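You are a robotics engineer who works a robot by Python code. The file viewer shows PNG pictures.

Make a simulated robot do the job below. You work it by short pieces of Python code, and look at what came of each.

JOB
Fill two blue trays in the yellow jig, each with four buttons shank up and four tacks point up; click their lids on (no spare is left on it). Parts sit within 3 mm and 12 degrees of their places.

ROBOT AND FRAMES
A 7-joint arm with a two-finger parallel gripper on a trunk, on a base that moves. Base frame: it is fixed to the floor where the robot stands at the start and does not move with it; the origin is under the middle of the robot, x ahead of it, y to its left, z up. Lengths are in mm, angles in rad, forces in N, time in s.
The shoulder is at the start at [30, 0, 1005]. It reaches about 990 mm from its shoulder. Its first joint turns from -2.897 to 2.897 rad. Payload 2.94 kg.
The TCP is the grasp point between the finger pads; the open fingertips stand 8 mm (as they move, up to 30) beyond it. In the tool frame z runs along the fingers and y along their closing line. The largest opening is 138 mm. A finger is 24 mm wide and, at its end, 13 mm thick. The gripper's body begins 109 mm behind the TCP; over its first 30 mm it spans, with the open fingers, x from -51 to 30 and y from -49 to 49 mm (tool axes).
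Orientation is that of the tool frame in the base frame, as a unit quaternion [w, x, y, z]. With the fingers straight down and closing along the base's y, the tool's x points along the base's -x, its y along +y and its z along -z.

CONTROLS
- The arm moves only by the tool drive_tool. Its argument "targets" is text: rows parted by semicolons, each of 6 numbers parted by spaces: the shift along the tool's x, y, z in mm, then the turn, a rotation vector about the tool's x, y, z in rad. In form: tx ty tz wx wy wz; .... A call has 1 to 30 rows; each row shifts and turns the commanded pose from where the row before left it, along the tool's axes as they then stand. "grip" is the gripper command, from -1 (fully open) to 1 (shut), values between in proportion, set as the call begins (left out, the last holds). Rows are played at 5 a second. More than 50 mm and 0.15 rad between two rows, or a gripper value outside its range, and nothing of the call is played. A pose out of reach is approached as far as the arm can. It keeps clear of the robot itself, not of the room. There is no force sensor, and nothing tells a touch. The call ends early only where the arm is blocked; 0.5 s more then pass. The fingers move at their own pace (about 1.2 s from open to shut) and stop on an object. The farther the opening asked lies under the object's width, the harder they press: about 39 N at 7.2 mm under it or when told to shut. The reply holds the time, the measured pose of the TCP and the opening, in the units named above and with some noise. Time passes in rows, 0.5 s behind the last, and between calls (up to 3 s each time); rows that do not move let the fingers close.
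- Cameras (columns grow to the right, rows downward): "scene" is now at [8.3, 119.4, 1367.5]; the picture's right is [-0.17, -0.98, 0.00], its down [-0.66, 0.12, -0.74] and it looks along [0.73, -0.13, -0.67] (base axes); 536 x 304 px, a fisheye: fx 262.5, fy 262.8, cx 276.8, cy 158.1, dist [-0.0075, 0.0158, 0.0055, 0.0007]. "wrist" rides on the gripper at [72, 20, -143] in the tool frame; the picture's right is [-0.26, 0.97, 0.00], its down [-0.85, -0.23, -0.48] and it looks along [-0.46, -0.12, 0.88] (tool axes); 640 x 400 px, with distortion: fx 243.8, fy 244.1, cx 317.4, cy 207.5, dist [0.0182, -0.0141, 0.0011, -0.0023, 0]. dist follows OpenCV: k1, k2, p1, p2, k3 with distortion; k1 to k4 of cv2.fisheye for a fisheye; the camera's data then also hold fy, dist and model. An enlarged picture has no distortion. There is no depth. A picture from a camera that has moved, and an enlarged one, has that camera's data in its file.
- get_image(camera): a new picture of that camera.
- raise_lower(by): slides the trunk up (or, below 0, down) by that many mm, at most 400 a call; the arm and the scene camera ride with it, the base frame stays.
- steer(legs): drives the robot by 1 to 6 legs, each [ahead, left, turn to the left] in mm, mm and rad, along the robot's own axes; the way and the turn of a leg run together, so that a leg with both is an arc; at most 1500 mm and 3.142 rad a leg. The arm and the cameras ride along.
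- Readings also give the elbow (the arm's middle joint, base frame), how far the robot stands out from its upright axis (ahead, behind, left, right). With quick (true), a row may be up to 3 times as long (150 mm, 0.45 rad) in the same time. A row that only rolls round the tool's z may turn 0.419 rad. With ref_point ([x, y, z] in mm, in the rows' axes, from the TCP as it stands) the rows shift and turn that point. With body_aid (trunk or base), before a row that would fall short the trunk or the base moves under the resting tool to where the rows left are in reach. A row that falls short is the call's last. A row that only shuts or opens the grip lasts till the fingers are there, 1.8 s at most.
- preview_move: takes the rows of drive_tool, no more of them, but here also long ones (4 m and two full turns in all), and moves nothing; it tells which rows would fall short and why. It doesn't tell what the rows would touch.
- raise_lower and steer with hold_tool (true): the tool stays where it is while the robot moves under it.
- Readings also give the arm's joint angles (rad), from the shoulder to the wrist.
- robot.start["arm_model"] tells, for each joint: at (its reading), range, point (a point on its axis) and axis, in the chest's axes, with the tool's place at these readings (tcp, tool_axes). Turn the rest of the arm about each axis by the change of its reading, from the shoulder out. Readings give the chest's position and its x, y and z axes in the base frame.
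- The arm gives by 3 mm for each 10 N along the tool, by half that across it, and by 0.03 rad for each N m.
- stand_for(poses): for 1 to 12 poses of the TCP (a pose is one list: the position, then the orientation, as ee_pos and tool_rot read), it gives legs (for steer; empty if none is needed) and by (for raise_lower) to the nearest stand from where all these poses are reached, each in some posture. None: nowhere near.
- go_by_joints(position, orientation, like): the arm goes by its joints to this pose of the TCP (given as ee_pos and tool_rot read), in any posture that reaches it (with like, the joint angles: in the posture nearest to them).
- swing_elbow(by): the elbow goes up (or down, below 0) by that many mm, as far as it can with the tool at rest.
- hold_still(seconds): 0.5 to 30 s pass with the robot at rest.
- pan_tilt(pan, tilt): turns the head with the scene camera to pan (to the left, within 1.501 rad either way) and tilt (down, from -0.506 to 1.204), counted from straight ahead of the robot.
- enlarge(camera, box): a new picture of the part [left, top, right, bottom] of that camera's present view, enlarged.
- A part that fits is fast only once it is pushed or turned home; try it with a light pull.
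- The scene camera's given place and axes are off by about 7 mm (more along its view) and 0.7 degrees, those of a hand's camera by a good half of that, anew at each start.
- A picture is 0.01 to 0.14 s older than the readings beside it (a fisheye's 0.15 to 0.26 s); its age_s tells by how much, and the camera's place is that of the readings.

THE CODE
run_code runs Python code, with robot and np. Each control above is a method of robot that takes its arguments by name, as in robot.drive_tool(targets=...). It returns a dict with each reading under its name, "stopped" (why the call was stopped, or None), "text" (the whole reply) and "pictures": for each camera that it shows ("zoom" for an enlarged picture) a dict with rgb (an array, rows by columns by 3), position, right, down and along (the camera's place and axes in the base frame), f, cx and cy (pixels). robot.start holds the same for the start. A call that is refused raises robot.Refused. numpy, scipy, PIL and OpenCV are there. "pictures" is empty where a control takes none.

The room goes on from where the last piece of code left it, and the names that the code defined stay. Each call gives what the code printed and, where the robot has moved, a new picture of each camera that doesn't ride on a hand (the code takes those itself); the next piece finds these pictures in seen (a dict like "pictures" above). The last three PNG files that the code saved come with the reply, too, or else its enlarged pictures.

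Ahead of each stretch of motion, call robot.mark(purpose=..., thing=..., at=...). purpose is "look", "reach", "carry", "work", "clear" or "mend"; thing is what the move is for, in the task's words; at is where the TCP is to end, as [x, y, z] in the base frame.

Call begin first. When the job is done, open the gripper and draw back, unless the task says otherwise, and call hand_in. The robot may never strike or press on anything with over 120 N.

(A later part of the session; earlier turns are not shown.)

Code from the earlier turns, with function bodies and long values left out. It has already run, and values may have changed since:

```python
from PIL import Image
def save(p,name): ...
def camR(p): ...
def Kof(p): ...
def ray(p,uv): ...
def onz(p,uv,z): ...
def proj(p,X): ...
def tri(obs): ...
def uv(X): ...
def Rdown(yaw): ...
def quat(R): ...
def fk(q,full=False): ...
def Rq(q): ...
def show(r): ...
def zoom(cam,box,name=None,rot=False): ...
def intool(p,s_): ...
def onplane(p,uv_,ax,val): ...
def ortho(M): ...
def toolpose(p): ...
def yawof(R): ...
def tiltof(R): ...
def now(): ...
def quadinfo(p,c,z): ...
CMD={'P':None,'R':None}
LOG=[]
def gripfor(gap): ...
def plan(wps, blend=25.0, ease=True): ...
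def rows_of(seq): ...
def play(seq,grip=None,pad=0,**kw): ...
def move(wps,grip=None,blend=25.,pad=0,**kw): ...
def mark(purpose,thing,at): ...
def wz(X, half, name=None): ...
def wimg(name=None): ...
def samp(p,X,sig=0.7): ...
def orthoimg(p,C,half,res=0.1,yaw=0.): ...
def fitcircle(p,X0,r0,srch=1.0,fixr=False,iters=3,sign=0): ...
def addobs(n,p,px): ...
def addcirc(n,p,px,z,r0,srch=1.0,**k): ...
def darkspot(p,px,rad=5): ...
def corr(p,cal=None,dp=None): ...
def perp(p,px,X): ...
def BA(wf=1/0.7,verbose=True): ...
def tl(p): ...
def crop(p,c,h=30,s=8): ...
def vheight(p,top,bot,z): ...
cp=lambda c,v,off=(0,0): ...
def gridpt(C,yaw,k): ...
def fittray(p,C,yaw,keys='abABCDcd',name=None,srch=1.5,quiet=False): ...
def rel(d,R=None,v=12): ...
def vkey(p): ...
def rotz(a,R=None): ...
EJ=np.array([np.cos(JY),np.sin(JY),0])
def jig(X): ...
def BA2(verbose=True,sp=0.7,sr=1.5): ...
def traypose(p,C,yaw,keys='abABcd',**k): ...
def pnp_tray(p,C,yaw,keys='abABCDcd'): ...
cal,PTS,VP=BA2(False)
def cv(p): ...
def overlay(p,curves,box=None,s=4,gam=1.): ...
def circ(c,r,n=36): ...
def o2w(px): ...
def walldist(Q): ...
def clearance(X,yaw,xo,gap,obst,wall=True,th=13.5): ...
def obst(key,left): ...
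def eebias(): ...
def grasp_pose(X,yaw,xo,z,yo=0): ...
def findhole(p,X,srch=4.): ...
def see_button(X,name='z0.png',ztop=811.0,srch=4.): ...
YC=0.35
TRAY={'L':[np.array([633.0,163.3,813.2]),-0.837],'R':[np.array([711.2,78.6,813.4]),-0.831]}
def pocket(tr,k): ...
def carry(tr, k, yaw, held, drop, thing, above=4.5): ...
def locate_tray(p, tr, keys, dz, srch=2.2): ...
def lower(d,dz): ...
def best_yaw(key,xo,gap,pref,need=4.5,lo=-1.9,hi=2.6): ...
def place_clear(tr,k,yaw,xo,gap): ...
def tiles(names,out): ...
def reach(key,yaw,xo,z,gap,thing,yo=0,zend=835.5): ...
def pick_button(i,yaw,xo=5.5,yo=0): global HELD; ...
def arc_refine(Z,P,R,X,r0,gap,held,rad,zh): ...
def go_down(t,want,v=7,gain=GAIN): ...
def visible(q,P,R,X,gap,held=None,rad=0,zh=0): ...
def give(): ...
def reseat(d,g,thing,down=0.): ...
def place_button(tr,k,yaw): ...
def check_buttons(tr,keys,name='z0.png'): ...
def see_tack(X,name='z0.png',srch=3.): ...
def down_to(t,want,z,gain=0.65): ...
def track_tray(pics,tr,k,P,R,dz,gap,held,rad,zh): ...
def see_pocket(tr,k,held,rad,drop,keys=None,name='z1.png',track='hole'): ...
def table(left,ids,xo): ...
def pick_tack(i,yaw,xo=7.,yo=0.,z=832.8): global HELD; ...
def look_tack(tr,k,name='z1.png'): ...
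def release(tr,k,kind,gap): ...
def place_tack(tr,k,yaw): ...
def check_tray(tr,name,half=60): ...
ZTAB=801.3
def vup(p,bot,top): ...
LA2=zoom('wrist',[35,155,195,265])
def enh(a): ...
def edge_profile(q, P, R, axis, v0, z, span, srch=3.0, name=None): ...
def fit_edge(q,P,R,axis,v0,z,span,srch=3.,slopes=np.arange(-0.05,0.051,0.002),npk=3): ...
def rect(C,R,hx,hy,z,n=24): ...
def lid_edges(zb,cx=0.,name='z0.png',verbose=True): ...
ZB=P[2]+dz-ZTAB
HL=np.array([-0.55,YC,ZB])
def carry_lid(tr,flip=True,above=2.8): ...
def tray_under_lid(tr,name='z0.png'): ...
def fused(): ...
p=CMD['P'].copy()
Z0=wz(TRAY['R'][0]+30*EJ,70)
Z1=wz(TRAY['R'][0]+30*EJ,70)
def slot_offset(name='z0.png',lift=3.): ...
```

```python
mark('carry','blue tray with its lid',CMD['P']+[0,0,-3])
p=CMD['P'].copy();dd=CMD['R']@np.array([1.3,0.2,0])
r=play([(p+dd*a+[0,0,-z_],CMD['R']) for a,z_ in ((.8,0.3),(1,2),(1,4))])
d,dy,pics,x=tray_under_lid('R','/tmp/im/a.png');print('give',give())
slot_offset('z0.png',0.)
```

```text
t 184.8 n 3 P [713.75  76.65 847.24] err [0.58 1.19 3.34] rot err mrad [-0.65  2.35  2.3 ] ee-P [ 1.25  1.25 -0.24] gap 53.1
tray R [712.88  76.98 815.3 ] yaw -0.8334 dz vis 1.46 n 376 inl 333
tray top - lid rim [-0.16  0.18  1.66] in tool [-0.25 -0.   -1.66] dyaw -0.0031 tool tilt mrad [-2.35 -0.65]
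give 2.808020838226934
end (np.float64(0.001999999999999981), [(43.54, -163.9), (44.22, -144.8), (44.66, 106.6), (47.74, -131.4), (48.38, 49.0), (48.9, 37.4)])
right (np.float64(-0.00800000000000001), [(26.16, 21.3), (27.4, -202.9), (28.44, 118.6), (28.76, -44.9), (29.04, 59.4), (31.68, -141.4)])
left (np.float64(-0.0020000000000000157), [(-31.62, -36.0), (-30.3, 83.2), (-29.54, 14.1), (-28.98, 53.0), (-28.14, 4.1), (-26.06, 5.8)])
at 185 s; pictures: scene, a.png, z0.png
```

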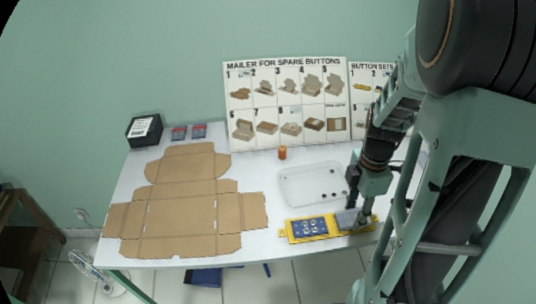

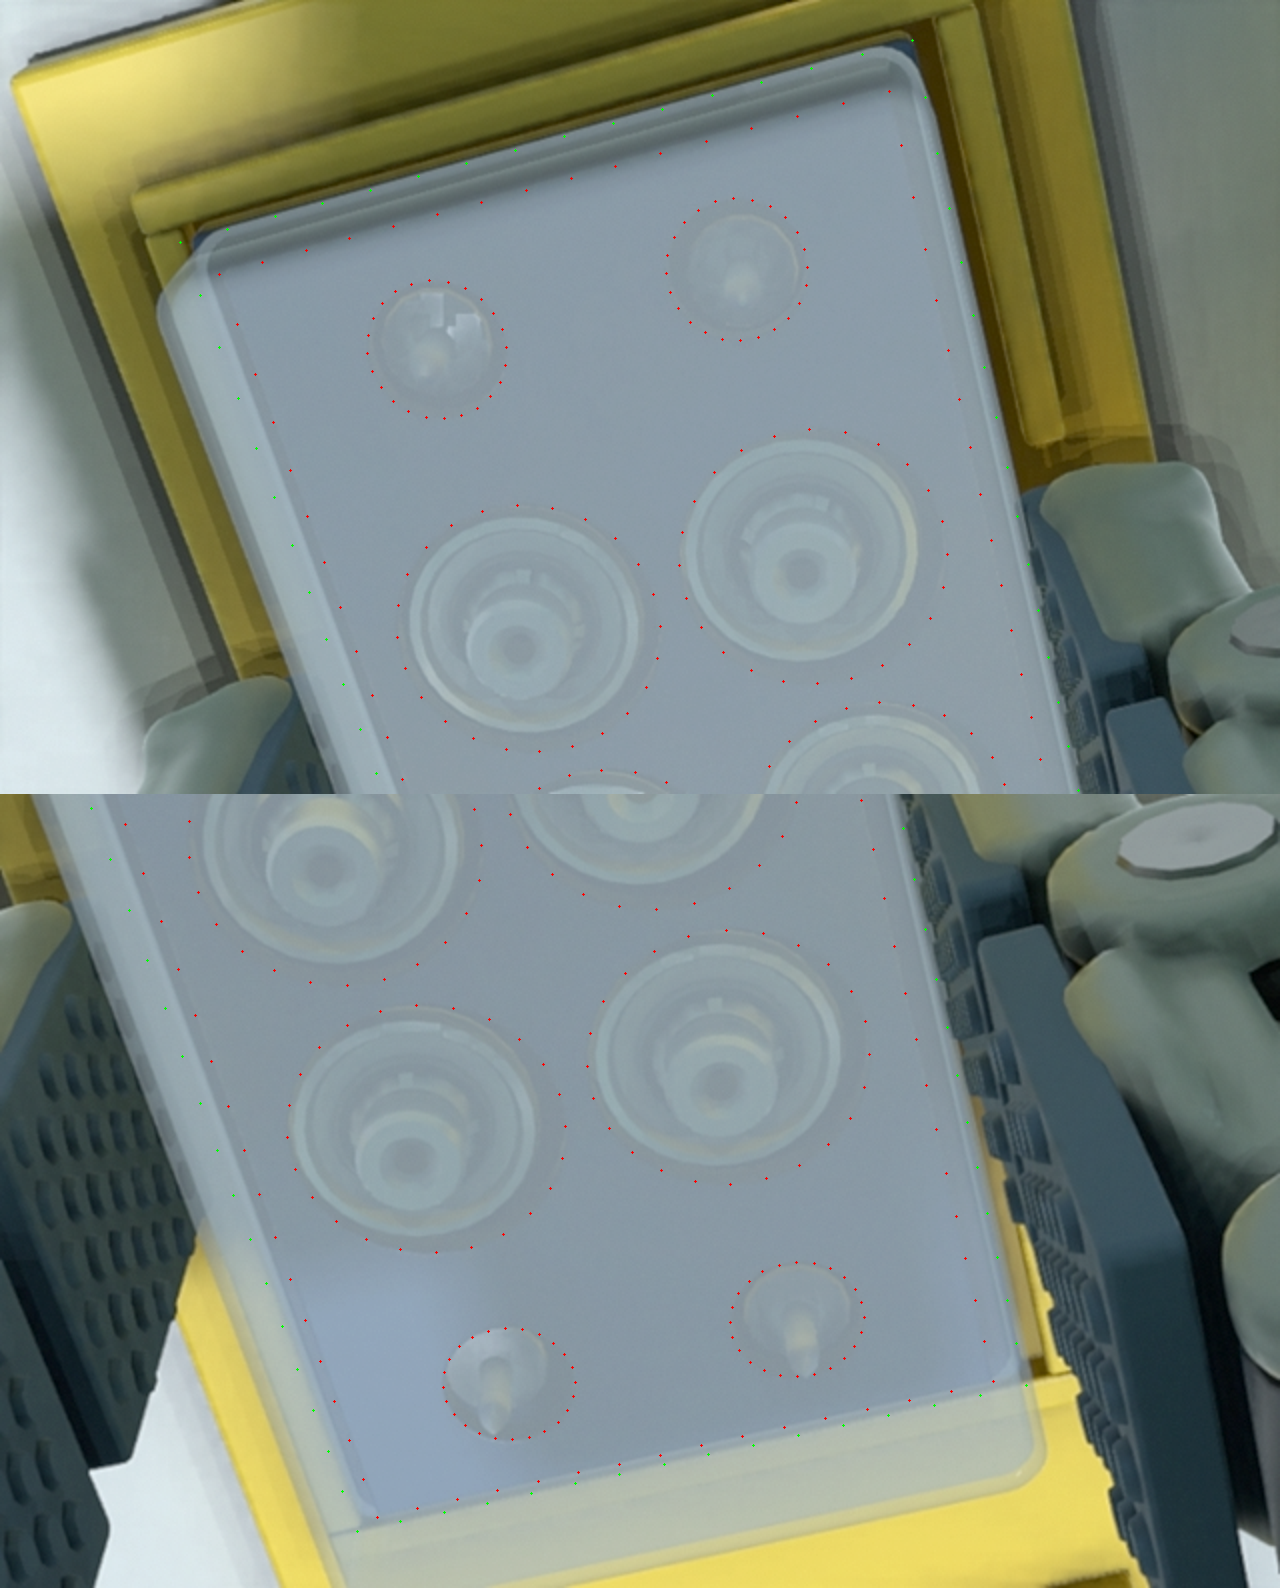

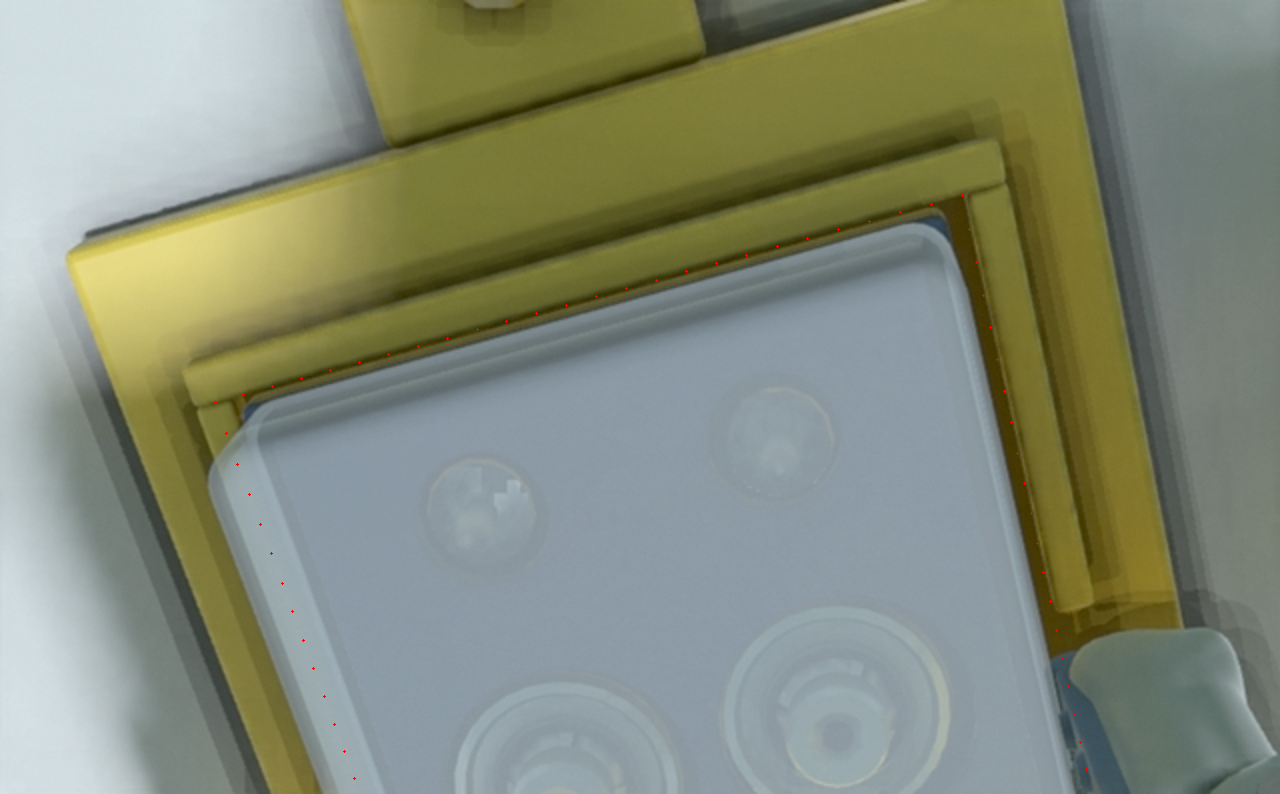

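```python
mark('clear','lid',[CMD['P'][0],CMD['P'][1],872])
r=play([(CMD['P']+[0,0,2],CMD['R'])],grip=gripfor(68),pad=1)
d,dy,pics,x=tray_under_lid('R','z0.png')
q=corr(LA2);a=onz(q,[(818/2,91/2),(1100/2,470/2),(234/2,300/2)],ZTAB+1);b=onz(q,[(152/2,385/2),(472/2,715/2)],ZTAB+15);print(a,b)
print('centre',(a[1]+a[2])/2,(a[0]+b[1])/2,(a[1]+b[0])/2,'yaw',np.arctan2(*(a[2]-a[0])[1::-1]),np.arctan2(*(a[0]-a[1])[1::-1])+np.pi/2)
LA=np.array([1086.5,-60.3,ZTAB]);YA=0.675
p=CMD['P']
wps=[((p[0],p[1],872),CMD['R'],18),((LA[0]-12,LA[1],868),Rdown(YA),46),((LA[0]-0.5,LA[1]-1,850),Rdown(YA),15)]
seq=plan(wps,18);print(len(seq),robot.preview_move(targets='; '.join(rows_of(seq+[(np.array([LA[0]+2,LA[1],834]),Rdown(YA)),(np.array([LA[0]+2,LA[1],860]),Rdown(YA))])))['text'])
```

```text
t 185.4 n 2 P [713.79  77.11 847.46] err [0.62 1.65 1.56] rot err mrad [0.69 0.31 6.08] ee-P [ 0.31  0.19 -0.06] gap 68.2
tray R [713.22  77.51 814.56] yaw -0.8299 dz vis 0.41 n 376 inl 343
tray top - lid rim [0.07 0.2  0.69] in tool [-0.1  -0.19 -0.69] dyaw -0.0034 tool tilt mrad [-0.31  0.69]
[[1075.72 -113.1   802.3 ]
 [1040.34  -71.83  802.3 ]
 [1142.03  -59.76  802.3 ]] [[1139.33  -56.29  816.3 ]
 [1107.39  -16.14  816.3 ]]
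centre [1091.18  -65.8   802.3 ] [1091.56  -64.62  809.3 ] [1089.83  -64.06  809.3 ] yaw 0.6774017737724515 0.7088355287349479
16 every row is in reach
at 185 s; pictures: scene, z0.png
```

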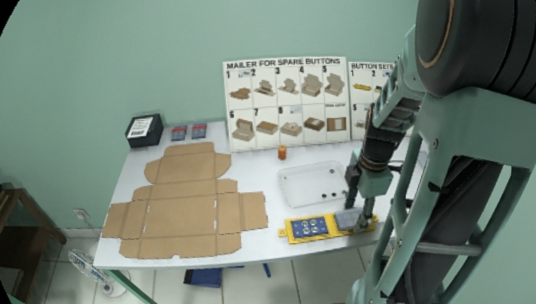

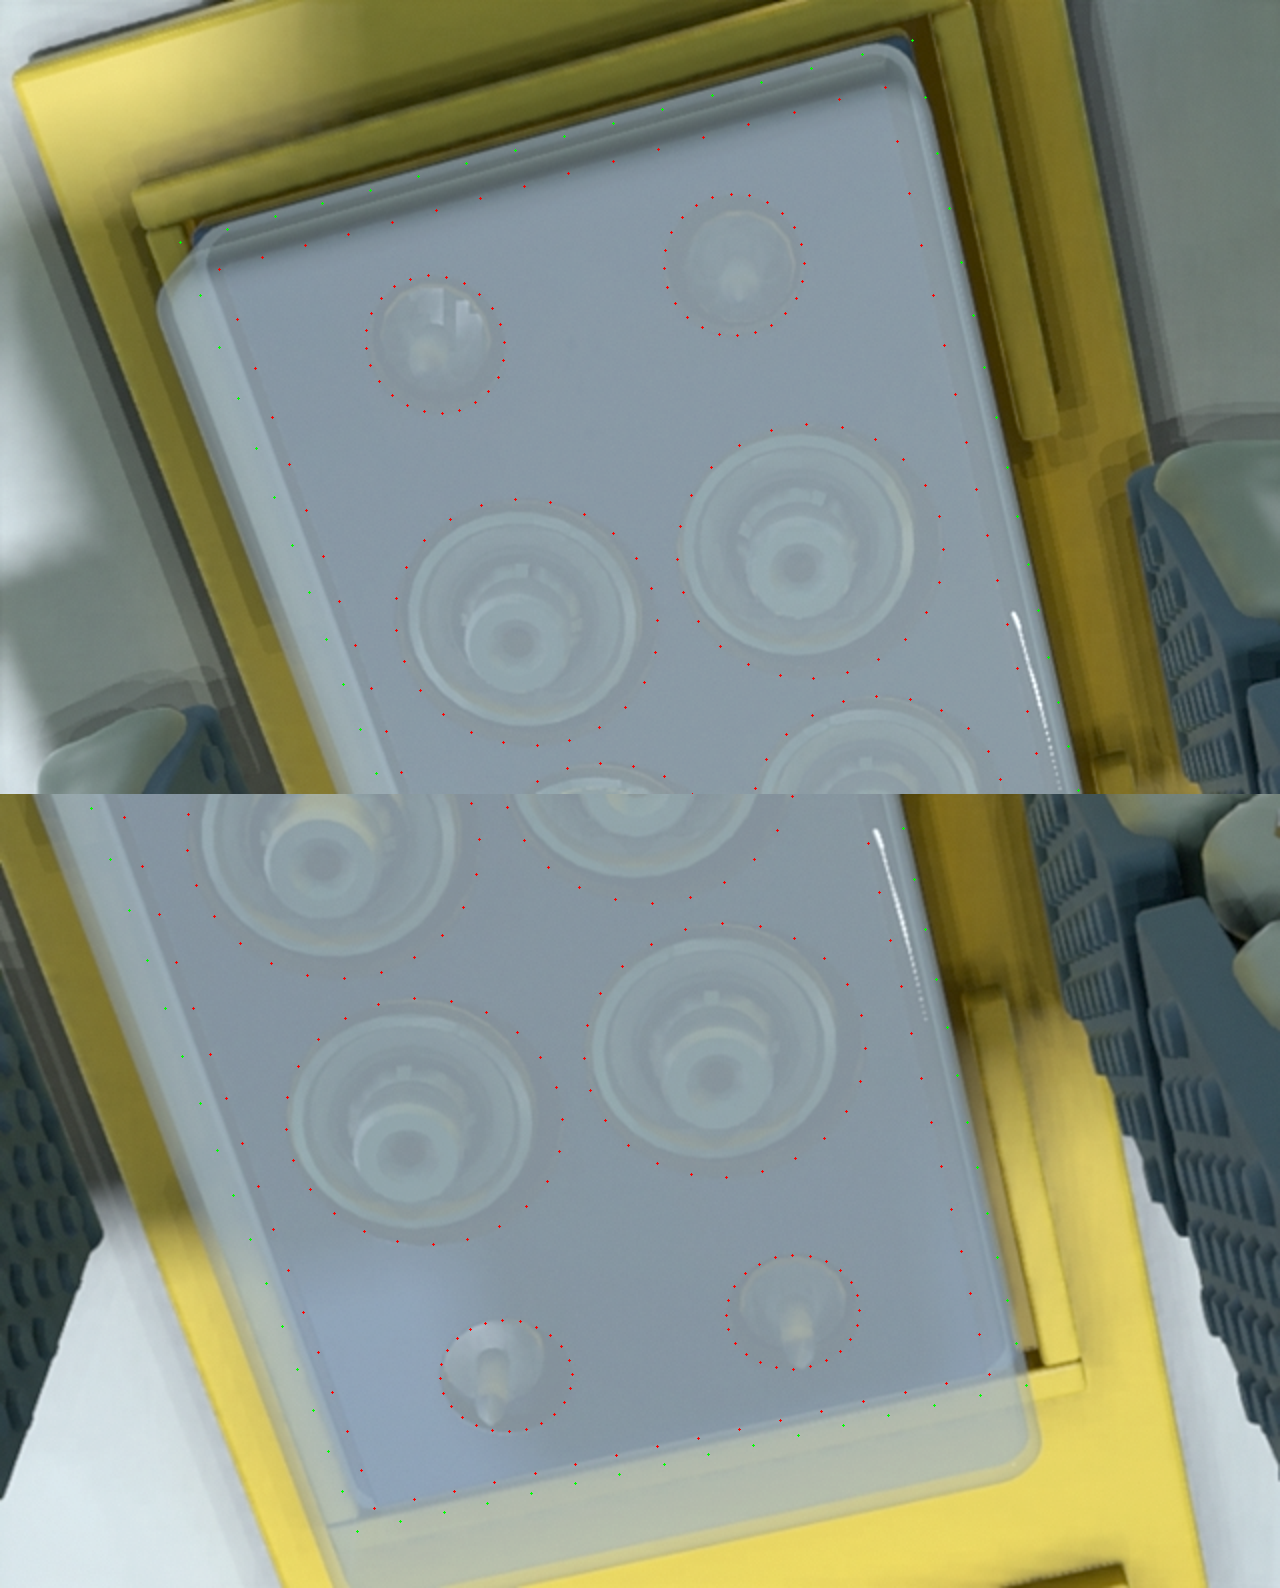

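```python
LA=np.array([1089.5,-63,ZTAB]);YA=0.68
mark('reach','lid',[LA[0],LA[1],835]);p=CMD['P']
wps=[((p[0],p[1],872),CMD['R'],18),((LA[0]-12,LA[1],868),Rdown(YA),46),((LA[0]-0.5,LA[1]-1,850),Rdown(YA),15)]
seq=plan(wps,18);pv=robot.preview_move(targets='; '.join(rows_of(seq+[(np.array([LA[0]+3,LA[1],834]),Rdown(YA)),(np.array([LA[0]+3,LA[1],852]),Rdown(YA))])))['text'];print(pv)
assert 'every row' in pv
r=play(seq);print(r['joint angles'])
P,R,dz=fused();zb=P[2]+dz-ZTAB;print('zb',zb,R.T@(LA-P))
LA3=wz(LA+[0,0,8],110,'z1.png');qa=corr(LA3)
print('left top',fit_edge(qa,P,R,1,-26,zb-13,(-35,30),6))
print('right top',fit_edge(qa,P,R,1,26,zb-13,(-35,30),6))
Ln,Lf=lid_edges(zb)
```

```text
every row is in reach
t 189.2 n 16 P [1089.8   -62.86  852.33] err [0.8  1.14 2.33] rot err mrad [-0.54 -2.06 -1.55] ee-P [-0.5   0.66  0.17] gap 68.2
[0.714, 1.192, -0.447, 0.466, 0.412, 1.524, -0.805]
zb 50.95512140537153 [ 0.39  0.17 51.02]
left top (np.float64(4.163336342344337e-17), [(-25.76, 7.0), (-24.88, 9.7), (-21.84, -4.2)])
right top (np.float64(-0.003999999999999962), [(25.88, -3.9), (26.16, -4.1), (26.8, 7.1)])
near (np.float64(0.003999999999999979), [(42.64, -10.7), (43.64, 10.4), (44.0, -22.6), (44.6, -8.3), (45.08, 11.0)]) 
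far inner (np.float64(-1.734723475976807e-17), [(-44.64, -1.8), (-42.88, -2.2), (-42.44, 5.5)])
at 189 s; pictures: scene, z1.png, z0.png
```

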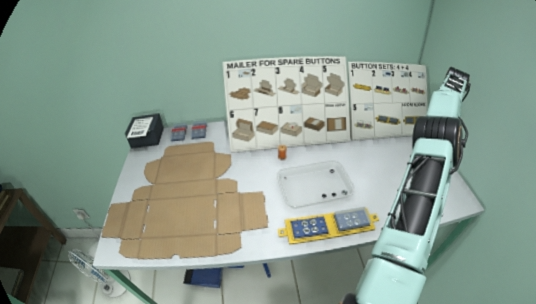

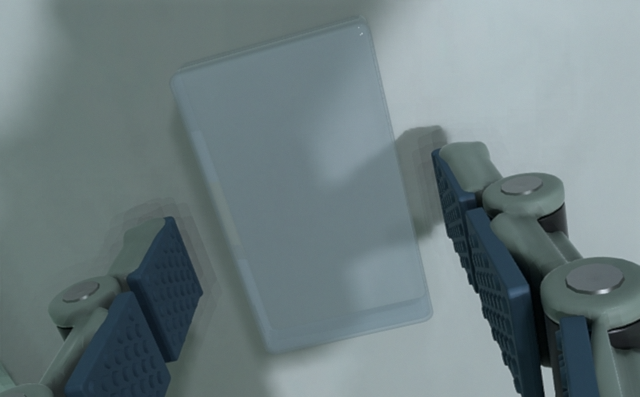

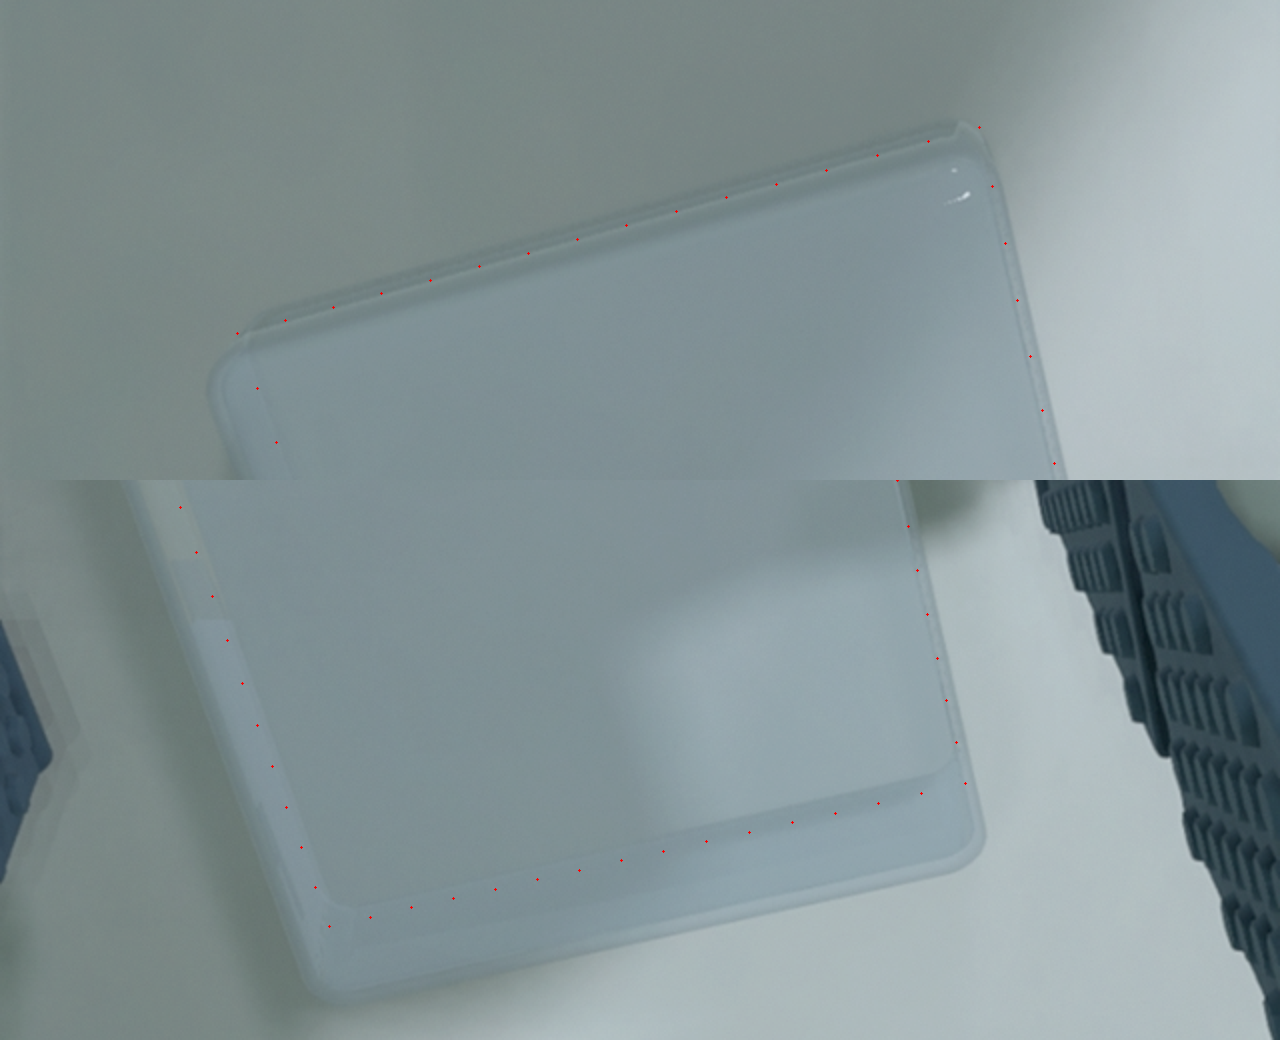

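```python
d=CMD['R']@np.array([0.6,0.1,0]);d[2]=833.8-CMD['P'][2]
r=move([rel(d*[1,1,0.45],v=9),rel(d,v=8)],blend=3)
r=play([],grip=gripfor(43),pad=1)
P,R,dz=fused();ZB2=P[2]+dz-ZTAB;print('zb',ZB2)
Ln,Lf=lid_edges(ZB2)
```

```text
t 190.2 n 4 P [1090.55  -64.08  836.26] err [2.08 0.22 2.46] rot err mrad [ 0.01 -2.38 -1.51] ee-P [-1.55  2.68  0.64] gap 68.2
t 191.0 n 1 P [1090.63  -64.18  835.96] err [2.16 0.12 2.16] rot err mrad [-0.03 -2.29 -1.41] ee-P [-1.53  2.68  0.64] gap 52.5
zb 34.89896854171832
near (np.float64(-1.734723475976807e-17), [(42.0, -10.7), (43.12, 10.1), (43.48, -25.4), (43.96, 7.8), (44.76, 8.1)]) 
far inner (np.float64(-0.02), [(-45.12, -1.7), (-43.32, -1.9), (-42.8, 2.3)])
at 191 s; pictures: scene, z0.png
```

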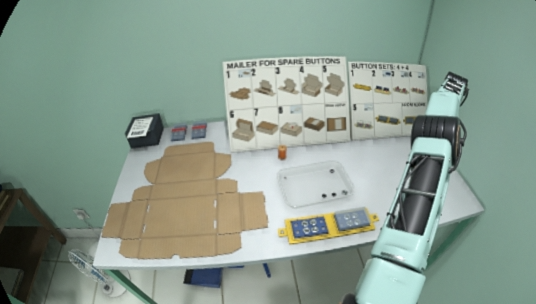

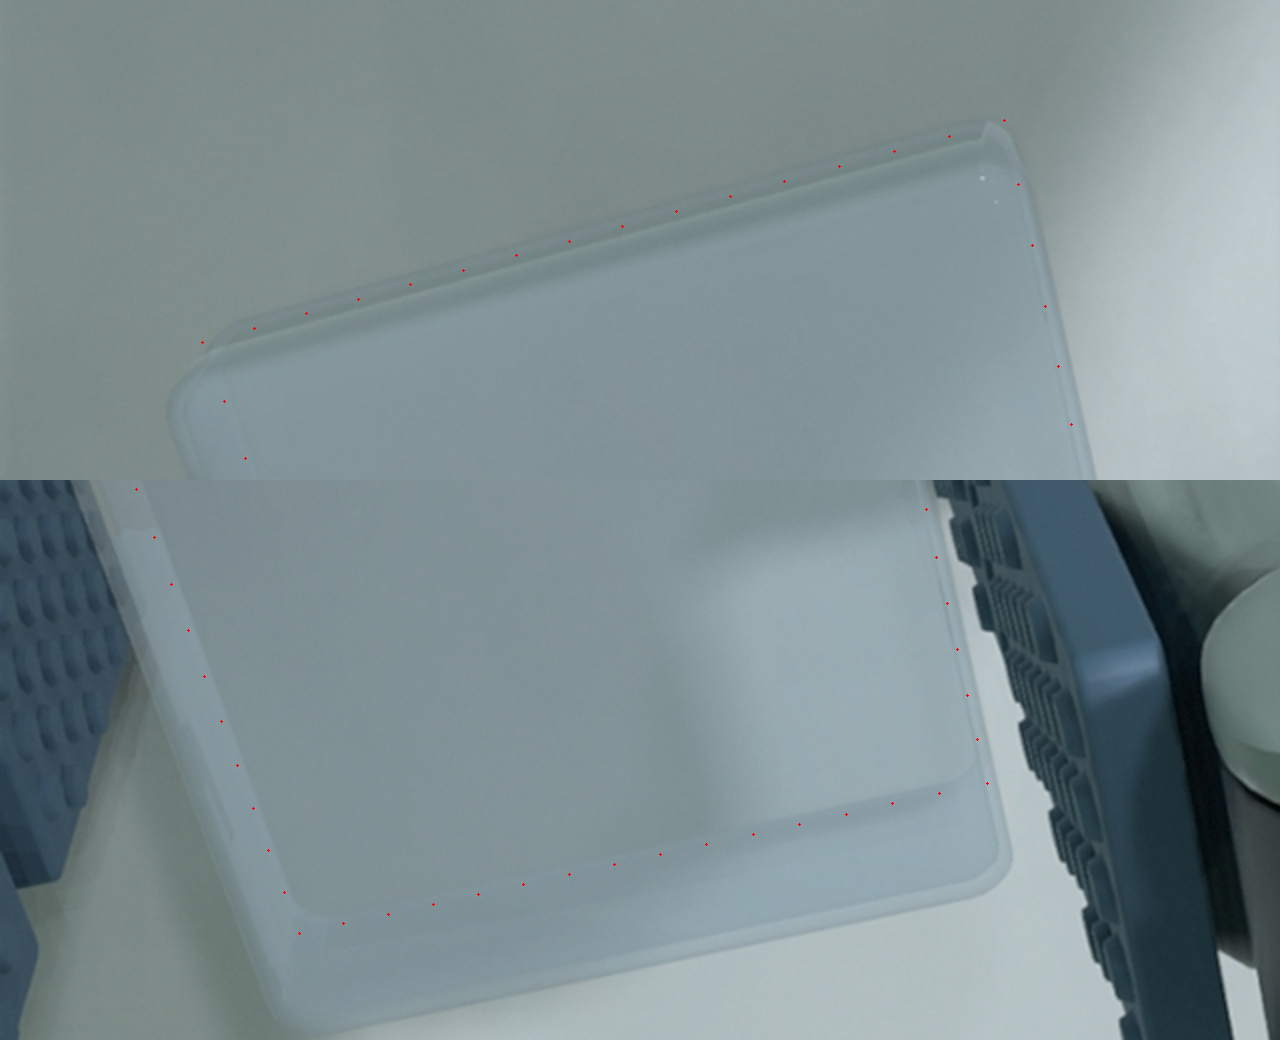

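```python
HL=np.array([0.1,YC,ZB2]);HLY=0.001
TRAY['L'][0][:]=[634.0,162.7,813.5];TRAY['L'][1]=-0.832
C,yw=TRAY['L'];R_=Rdown(yw+np.pi-HLY);P_=C-R_@HL+[-0.4,-1.0,2.5]
mark('carry','lid',P_-[0,0,4.5]);p=CMD['P']
mid=np.array([p[0]-60,p[1]+28,876])
seq=plan([((p[0]-2,p[1],856),CMD['R'],16),(mid,Rdown(0.85),38),((P_[0],P_[1],876),R_,44),(P_,R_,12)],16)
pv=robot.preview_move(targets='; '.join(rows_of(seq)))['text'];print(len(seq),pv);assert 'every row' in pv
r=play(seq)
d,dy,pics,x=tray_under_lid('L')
```

```text
17 every row is in reach
t 194.8 n 17 P [634.92 162.09 853.48] err [1.13 0.08 2.58] rot err mrad [-2.32  0.94  3.15] ee-P [ 0.48 -0.19  0.42] gap 52.5
tray L [634.93 161.83 814.8 ] yaw -0.8298 dz vis 1.39 n 376 inl 353
tray top - lid rim [ 0.23  0.13 -3.78] in tool [ 0.06 -0.27  3.78] dyaw -0.0010 tool tilt mrad [-0.93 -2.32]
at 195 s; pictures: scene, z0.png
```

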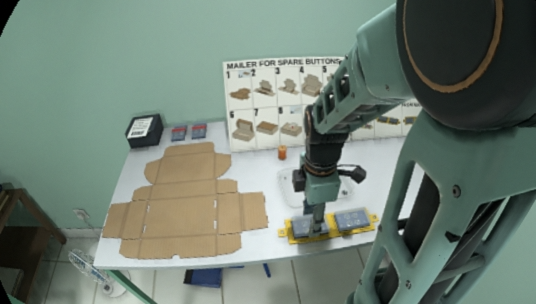

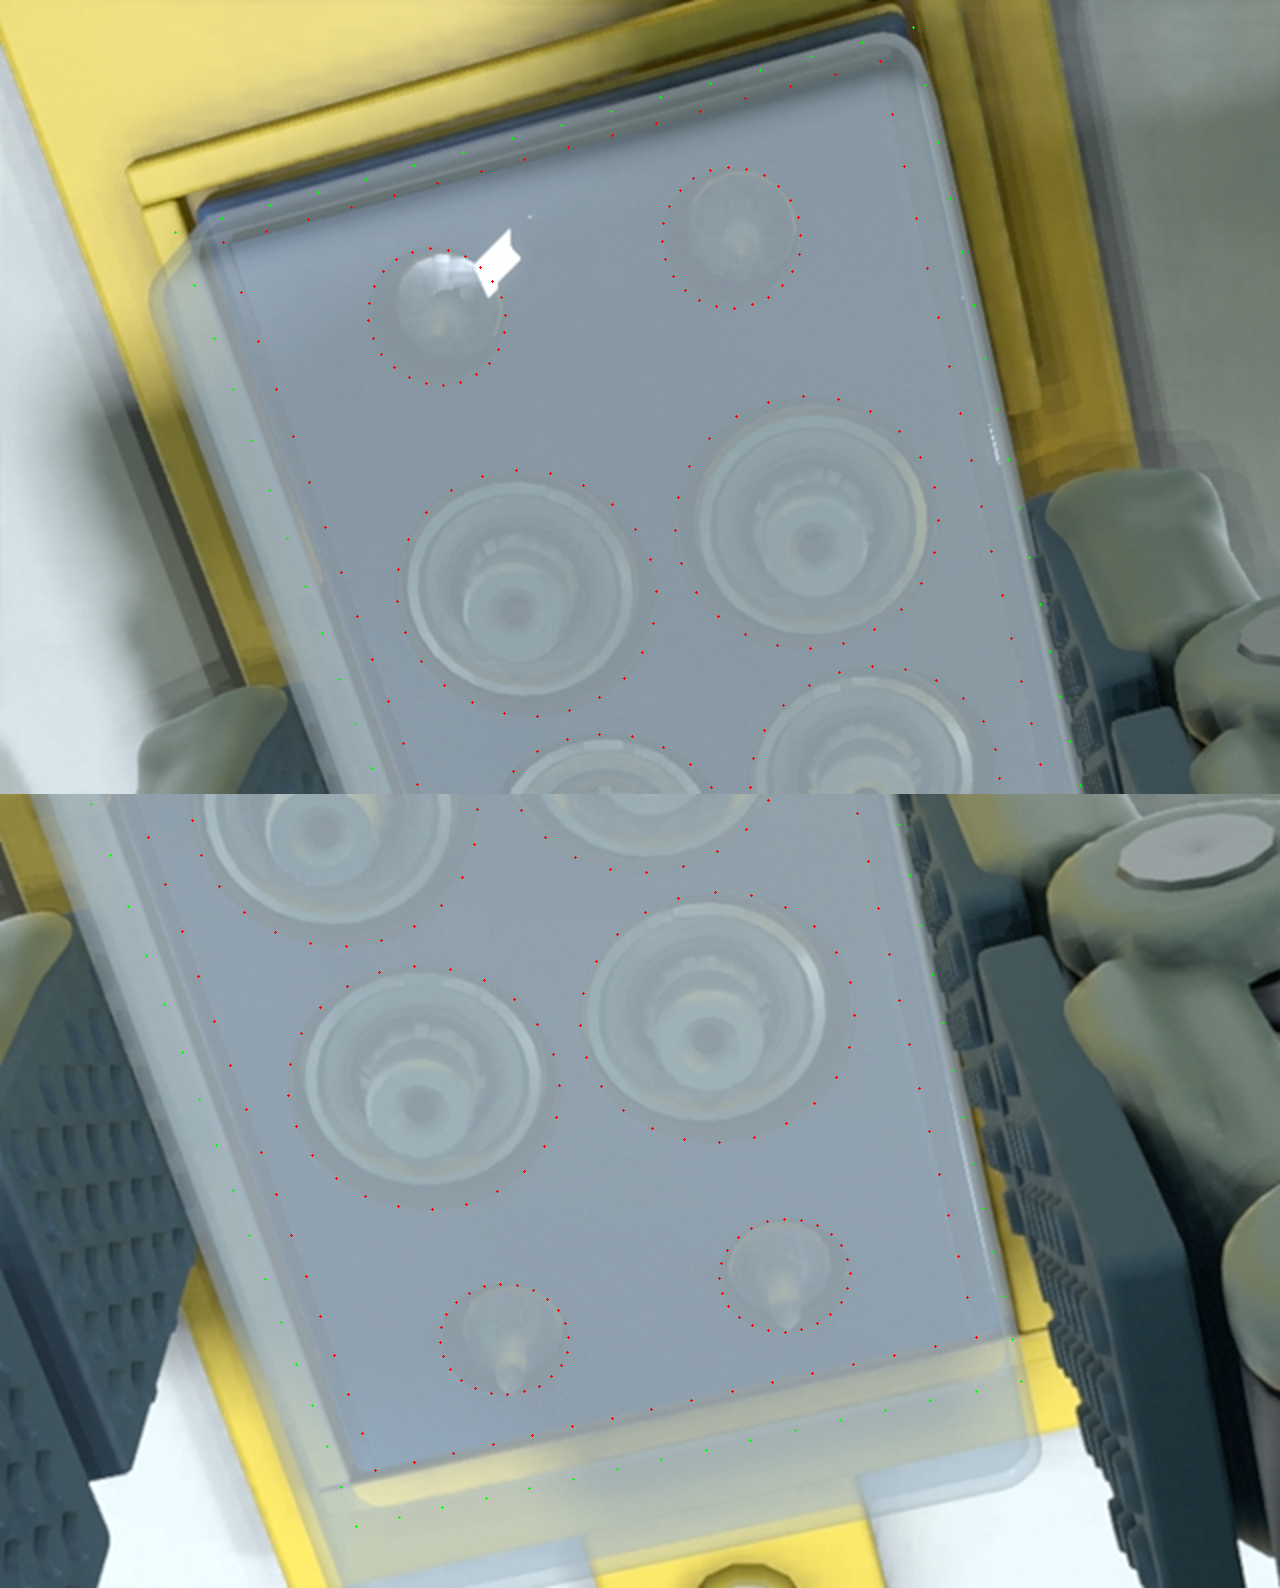

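```python
dd=np.array([d[0]*0.7,d[1]*0.7,-6.5]);Rn=rotz(dy*0.7)
r=play([(CMD['P']+dd*[a,a,b],Rn) for a,b in ((.8,.2),(1,.5),(1,.8),(1,1))])
d,dy,pics,x=tray_under_lid('L');print('give',give())
```

```text
t 195.8 n 4 P [636.71 163.11 850.35] err [2.75 1.01 5.95] rot err mrad [1.36 1.71 0.92] ee-P [-0.81  1.09 -0.65] gap 52.5
tray L [635.87 162.26 814.9 ] yaw -0.8326 dz vis 0.78 n 376 inl 350
tray top - lid rim [-0.58 -0.6  -0.55] in tool [0.05 0.83 0.55] dyaw -0.0009 tool tilt mrad [-1.71  1.35]
give 5.145949475798095
at 196 s; pictures: scene, z0.png
```

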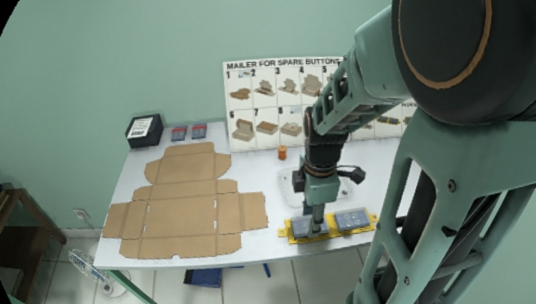

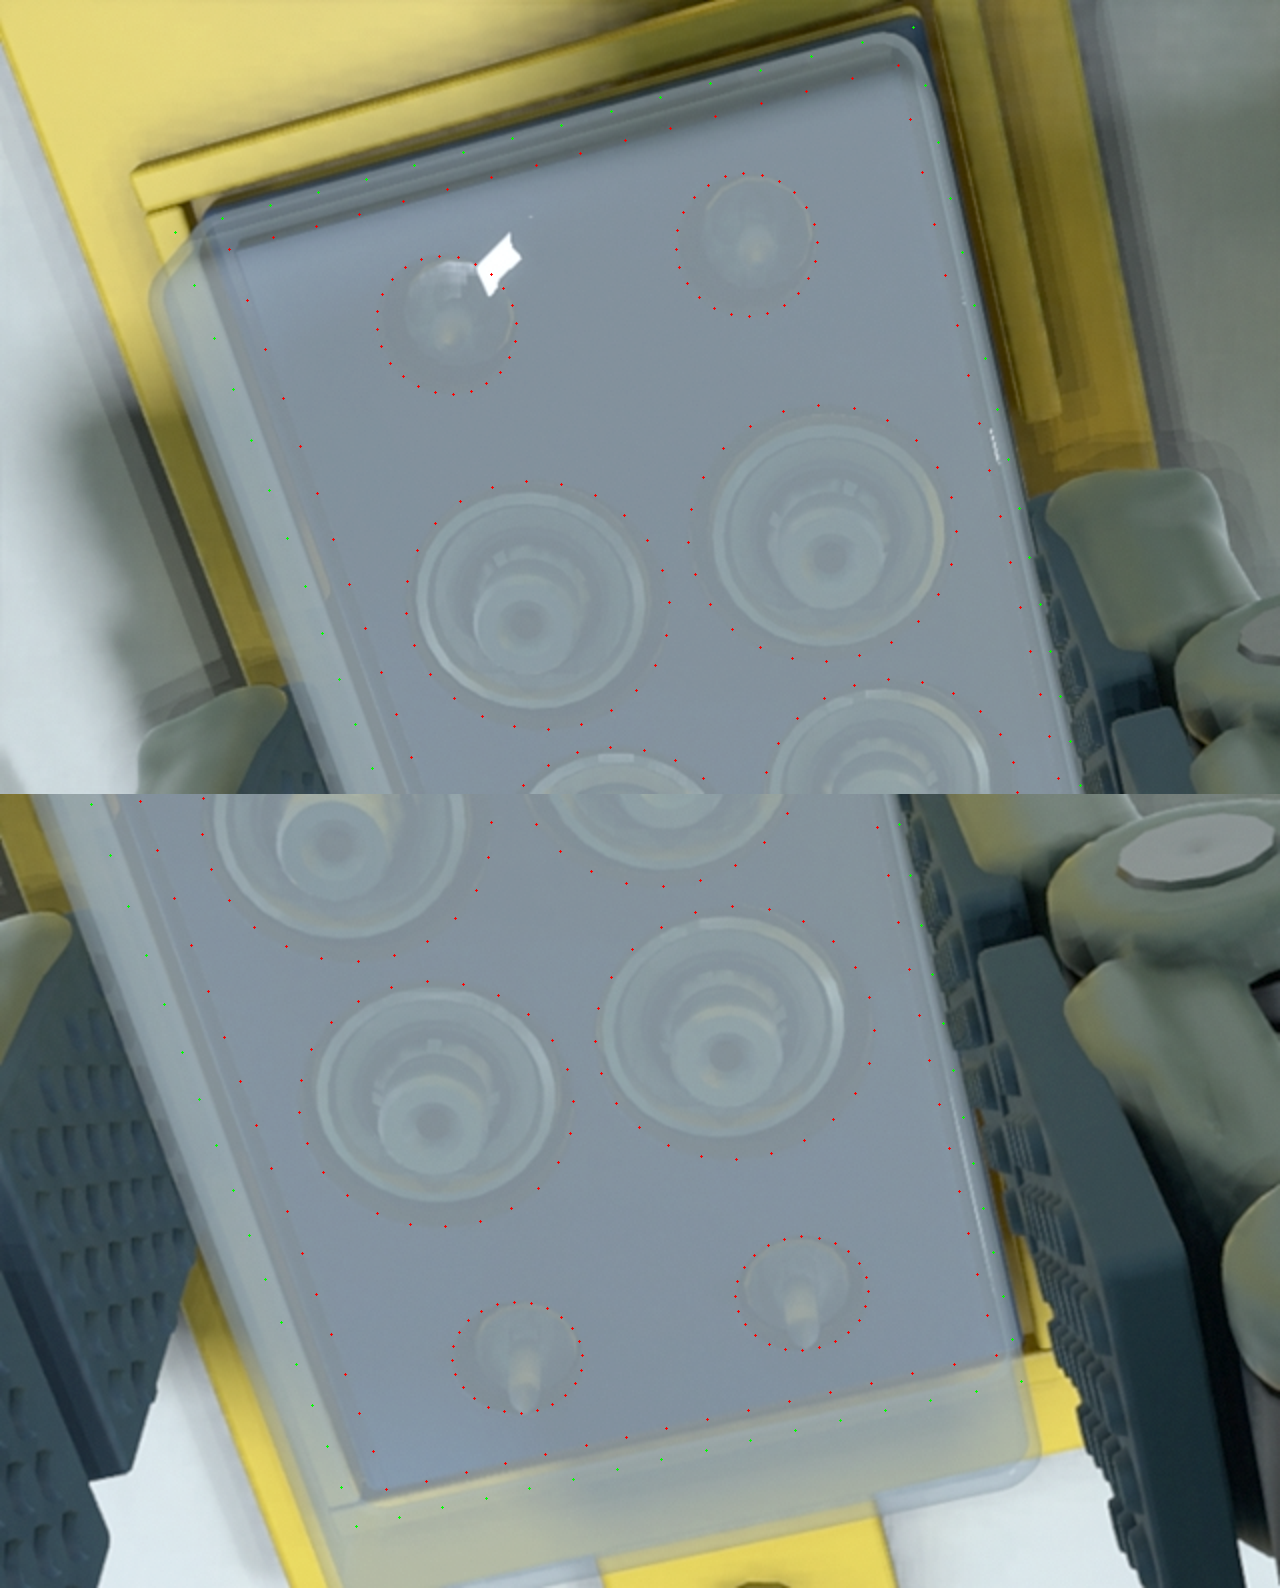

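```python
p=CMD['P'].copy();dd=np.array([d[0],d[1],0])*0.95
mark('mend','lid',p+dd+[0,0,3])
r=play([(p+[0,0,3.2]+0.3*dd,CMD['R']),(p+dd+[0,0,4.0],CMD['R']),(p+dd+[0,0,2.2],CMD['R']),(p+dd+[0,0,0.3],CMD['R'])])
d,dy,pics,x=tray_under_lid('L');print('give',give())
```

```text
t 196.9 n 4 P [635.35 162.48 848.51] err [1.96 0.95 3.81] rot err mrad [-1.65  0.66  3.98] ee-P [-1.25  0.22 -0.21] gap 52.5
tray L [635.17 162.06 815.2 ] yaw -0.8287 dz vis 1.37 n 373 inl 357
tray top - lid rim [ 0.03 -0.05  1.59] in tool [ 0.06  0.02 -1.59] dyaw 0.0000 tool tilt mrad [-0.65 -1.65]
give 3.293366046447482
at 197 s; pictures: scene, z0.png
```

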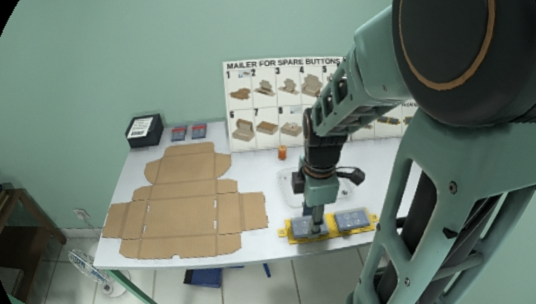

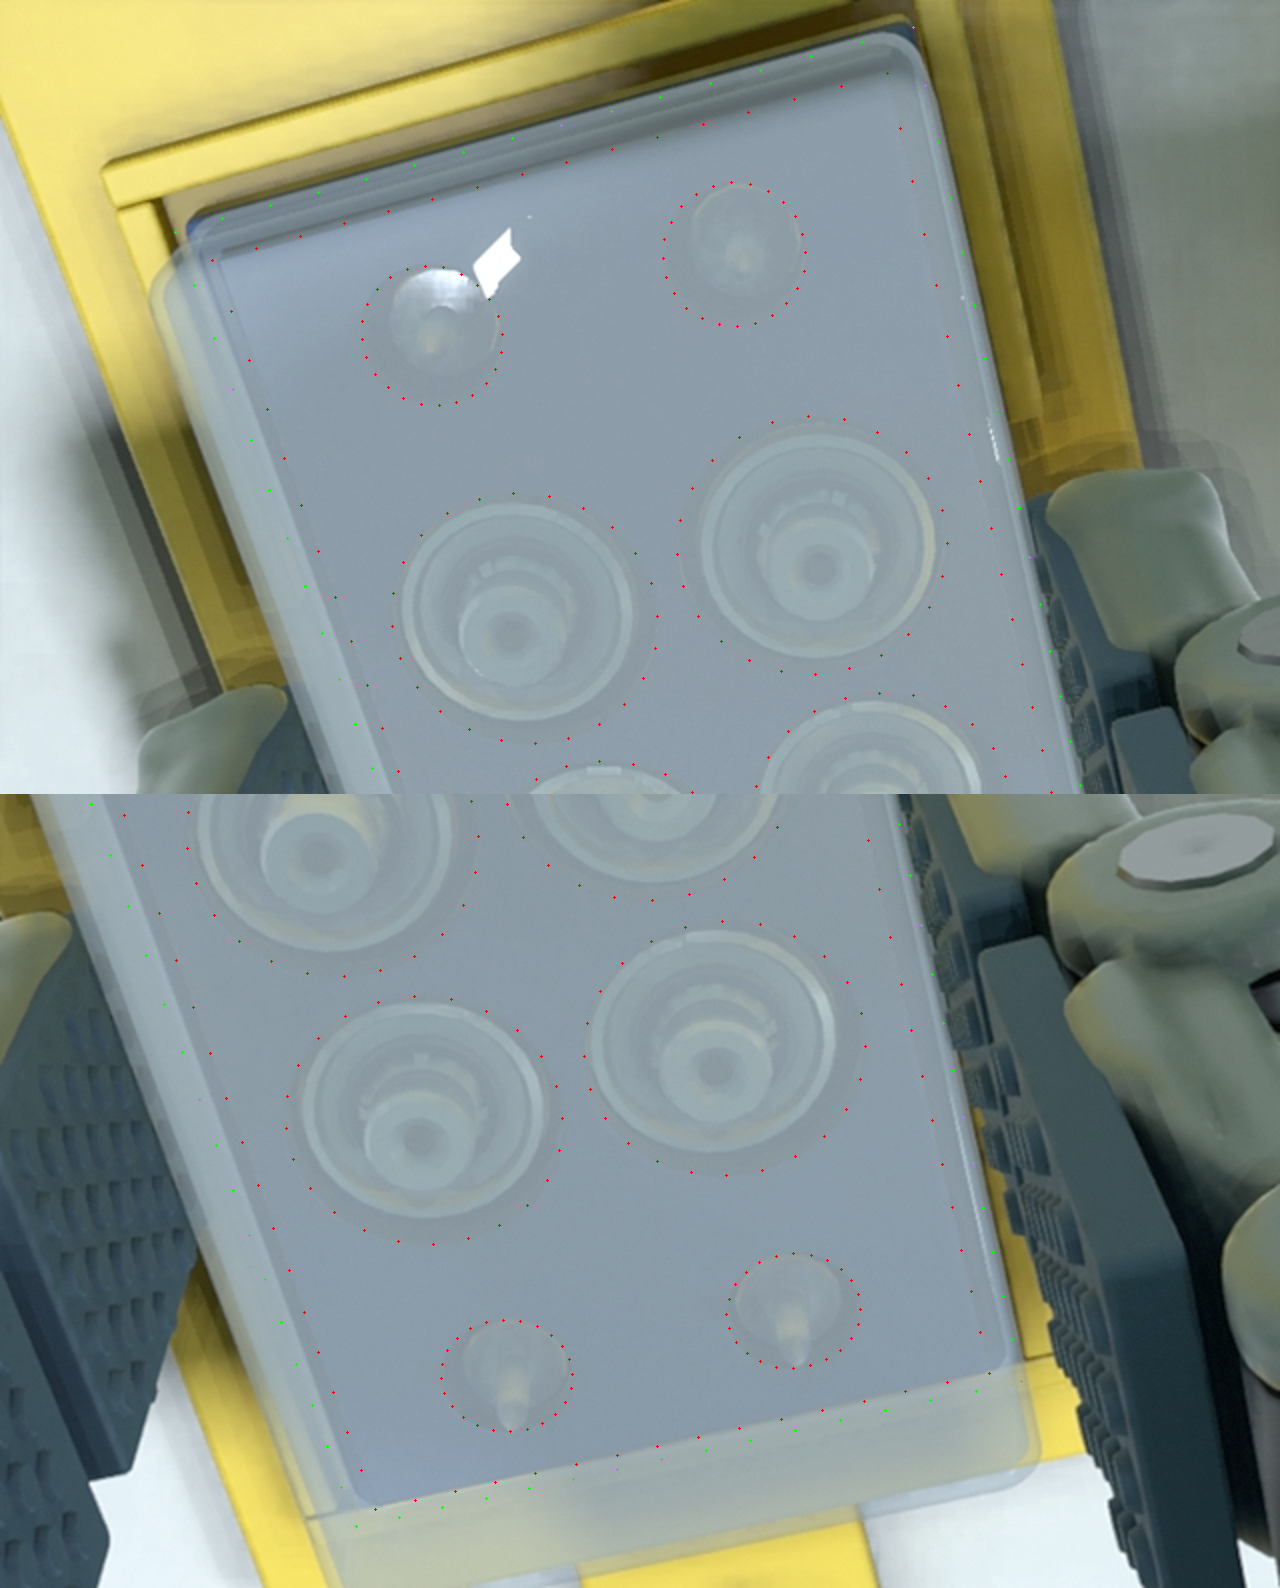

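```python
mark('work','lid',CMD['P']+[0,0,3])
p=CMD['P'].copy()
r=play([(p+[0,0,-z_],CMD['R']) for z_ in (2.5,5,7.5,9)])
d,dy,pics,x=tray_under_lid('L','/tmp/im/a.png');print('give',give())
g=give();assert d[2]>1.2 and np.hypot(d[0],d[1])<0.6
P,R=now();Z0=wz(P+R@[30,0,38],70)
p=CMD['P'].copy();up=g+1.2
r=play([(p+[0,0,up*f_],CMD['R']) for f_ in (.3,.62,.86,1)])
d,dy,pics,x=tray_under_lid('L','/tmp/im/a.png');print('give',give())
P,R=now();Z1=wz(P+R@[30,0,38],70)
Image.fromarray(np.vstack([Z0['rgb'],Z1['rgb']])).resize((960,1191),Image.BICUBIC).save('z1.png')
slot_offset('z0.png',2.5)
```

```text
t 197.9 n 4 P [633.62 163.97 846.6 ] err [ 0.22  2.43 10.9 ] rot err mrad [ 2.58 -2.2   1.65] ee-P [ 1.68 -0.77 -0.5 ] gap 52.5
tray L [633.52 163.63 814.24] yaw -0.8302 dz vis 0.22 n 374 inl 354
tray top - lid rim [ 0.02 -0.12  2.54] in tool [ 0.1   0.05 -2.54] dyaw 0.0008 tool tilt mrad [2.2  2.58]
give 10.19355992762833
t 199.0 n 4 P [632.89 162.42 847.77] err [-0.51  0.89  0.68] rot err mrad [-0.99  1.05  2.6 ] ee-P [-0.39  2.28  2.13] gap 52.5
tray L [632.67 162.02 815.23] yaw -0.8291 dz vis 2.28 n 375 inl 354
tray top - lid rim [ 0.01 -0.06  2.36] in tool [ 0.05  0.03 -2.36] dyaw 0.0009 tool tilt mrad [-1.05 -0.99]
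give 1.6798615863345043
end (np.float64(-1.734723475976807e-17), [(43.94, -106.8), (44.62, -78.8), (45.1, 52.6), (46.42, -21.6), (46.74, 77.6), (49.3, -90.5)])
right (np.float64(-1.734723475976807e-17), [(27.32, -154.2), (28.36, 32.3), (29.2, 46.0), (30.0, -115.2), (30.52, 46.0), (31.48, 28.0)])
left (np.float64(0.009999999999999974), [(-32.1, -25.5), (-31.7, 48.2), (-31.54, 72.7), (-30.82, 24.3), (-30.18, 12.7), (-26.66, -17.9)])
at 199 s; pictures: scene, a.png, z1.png, z0.png
```

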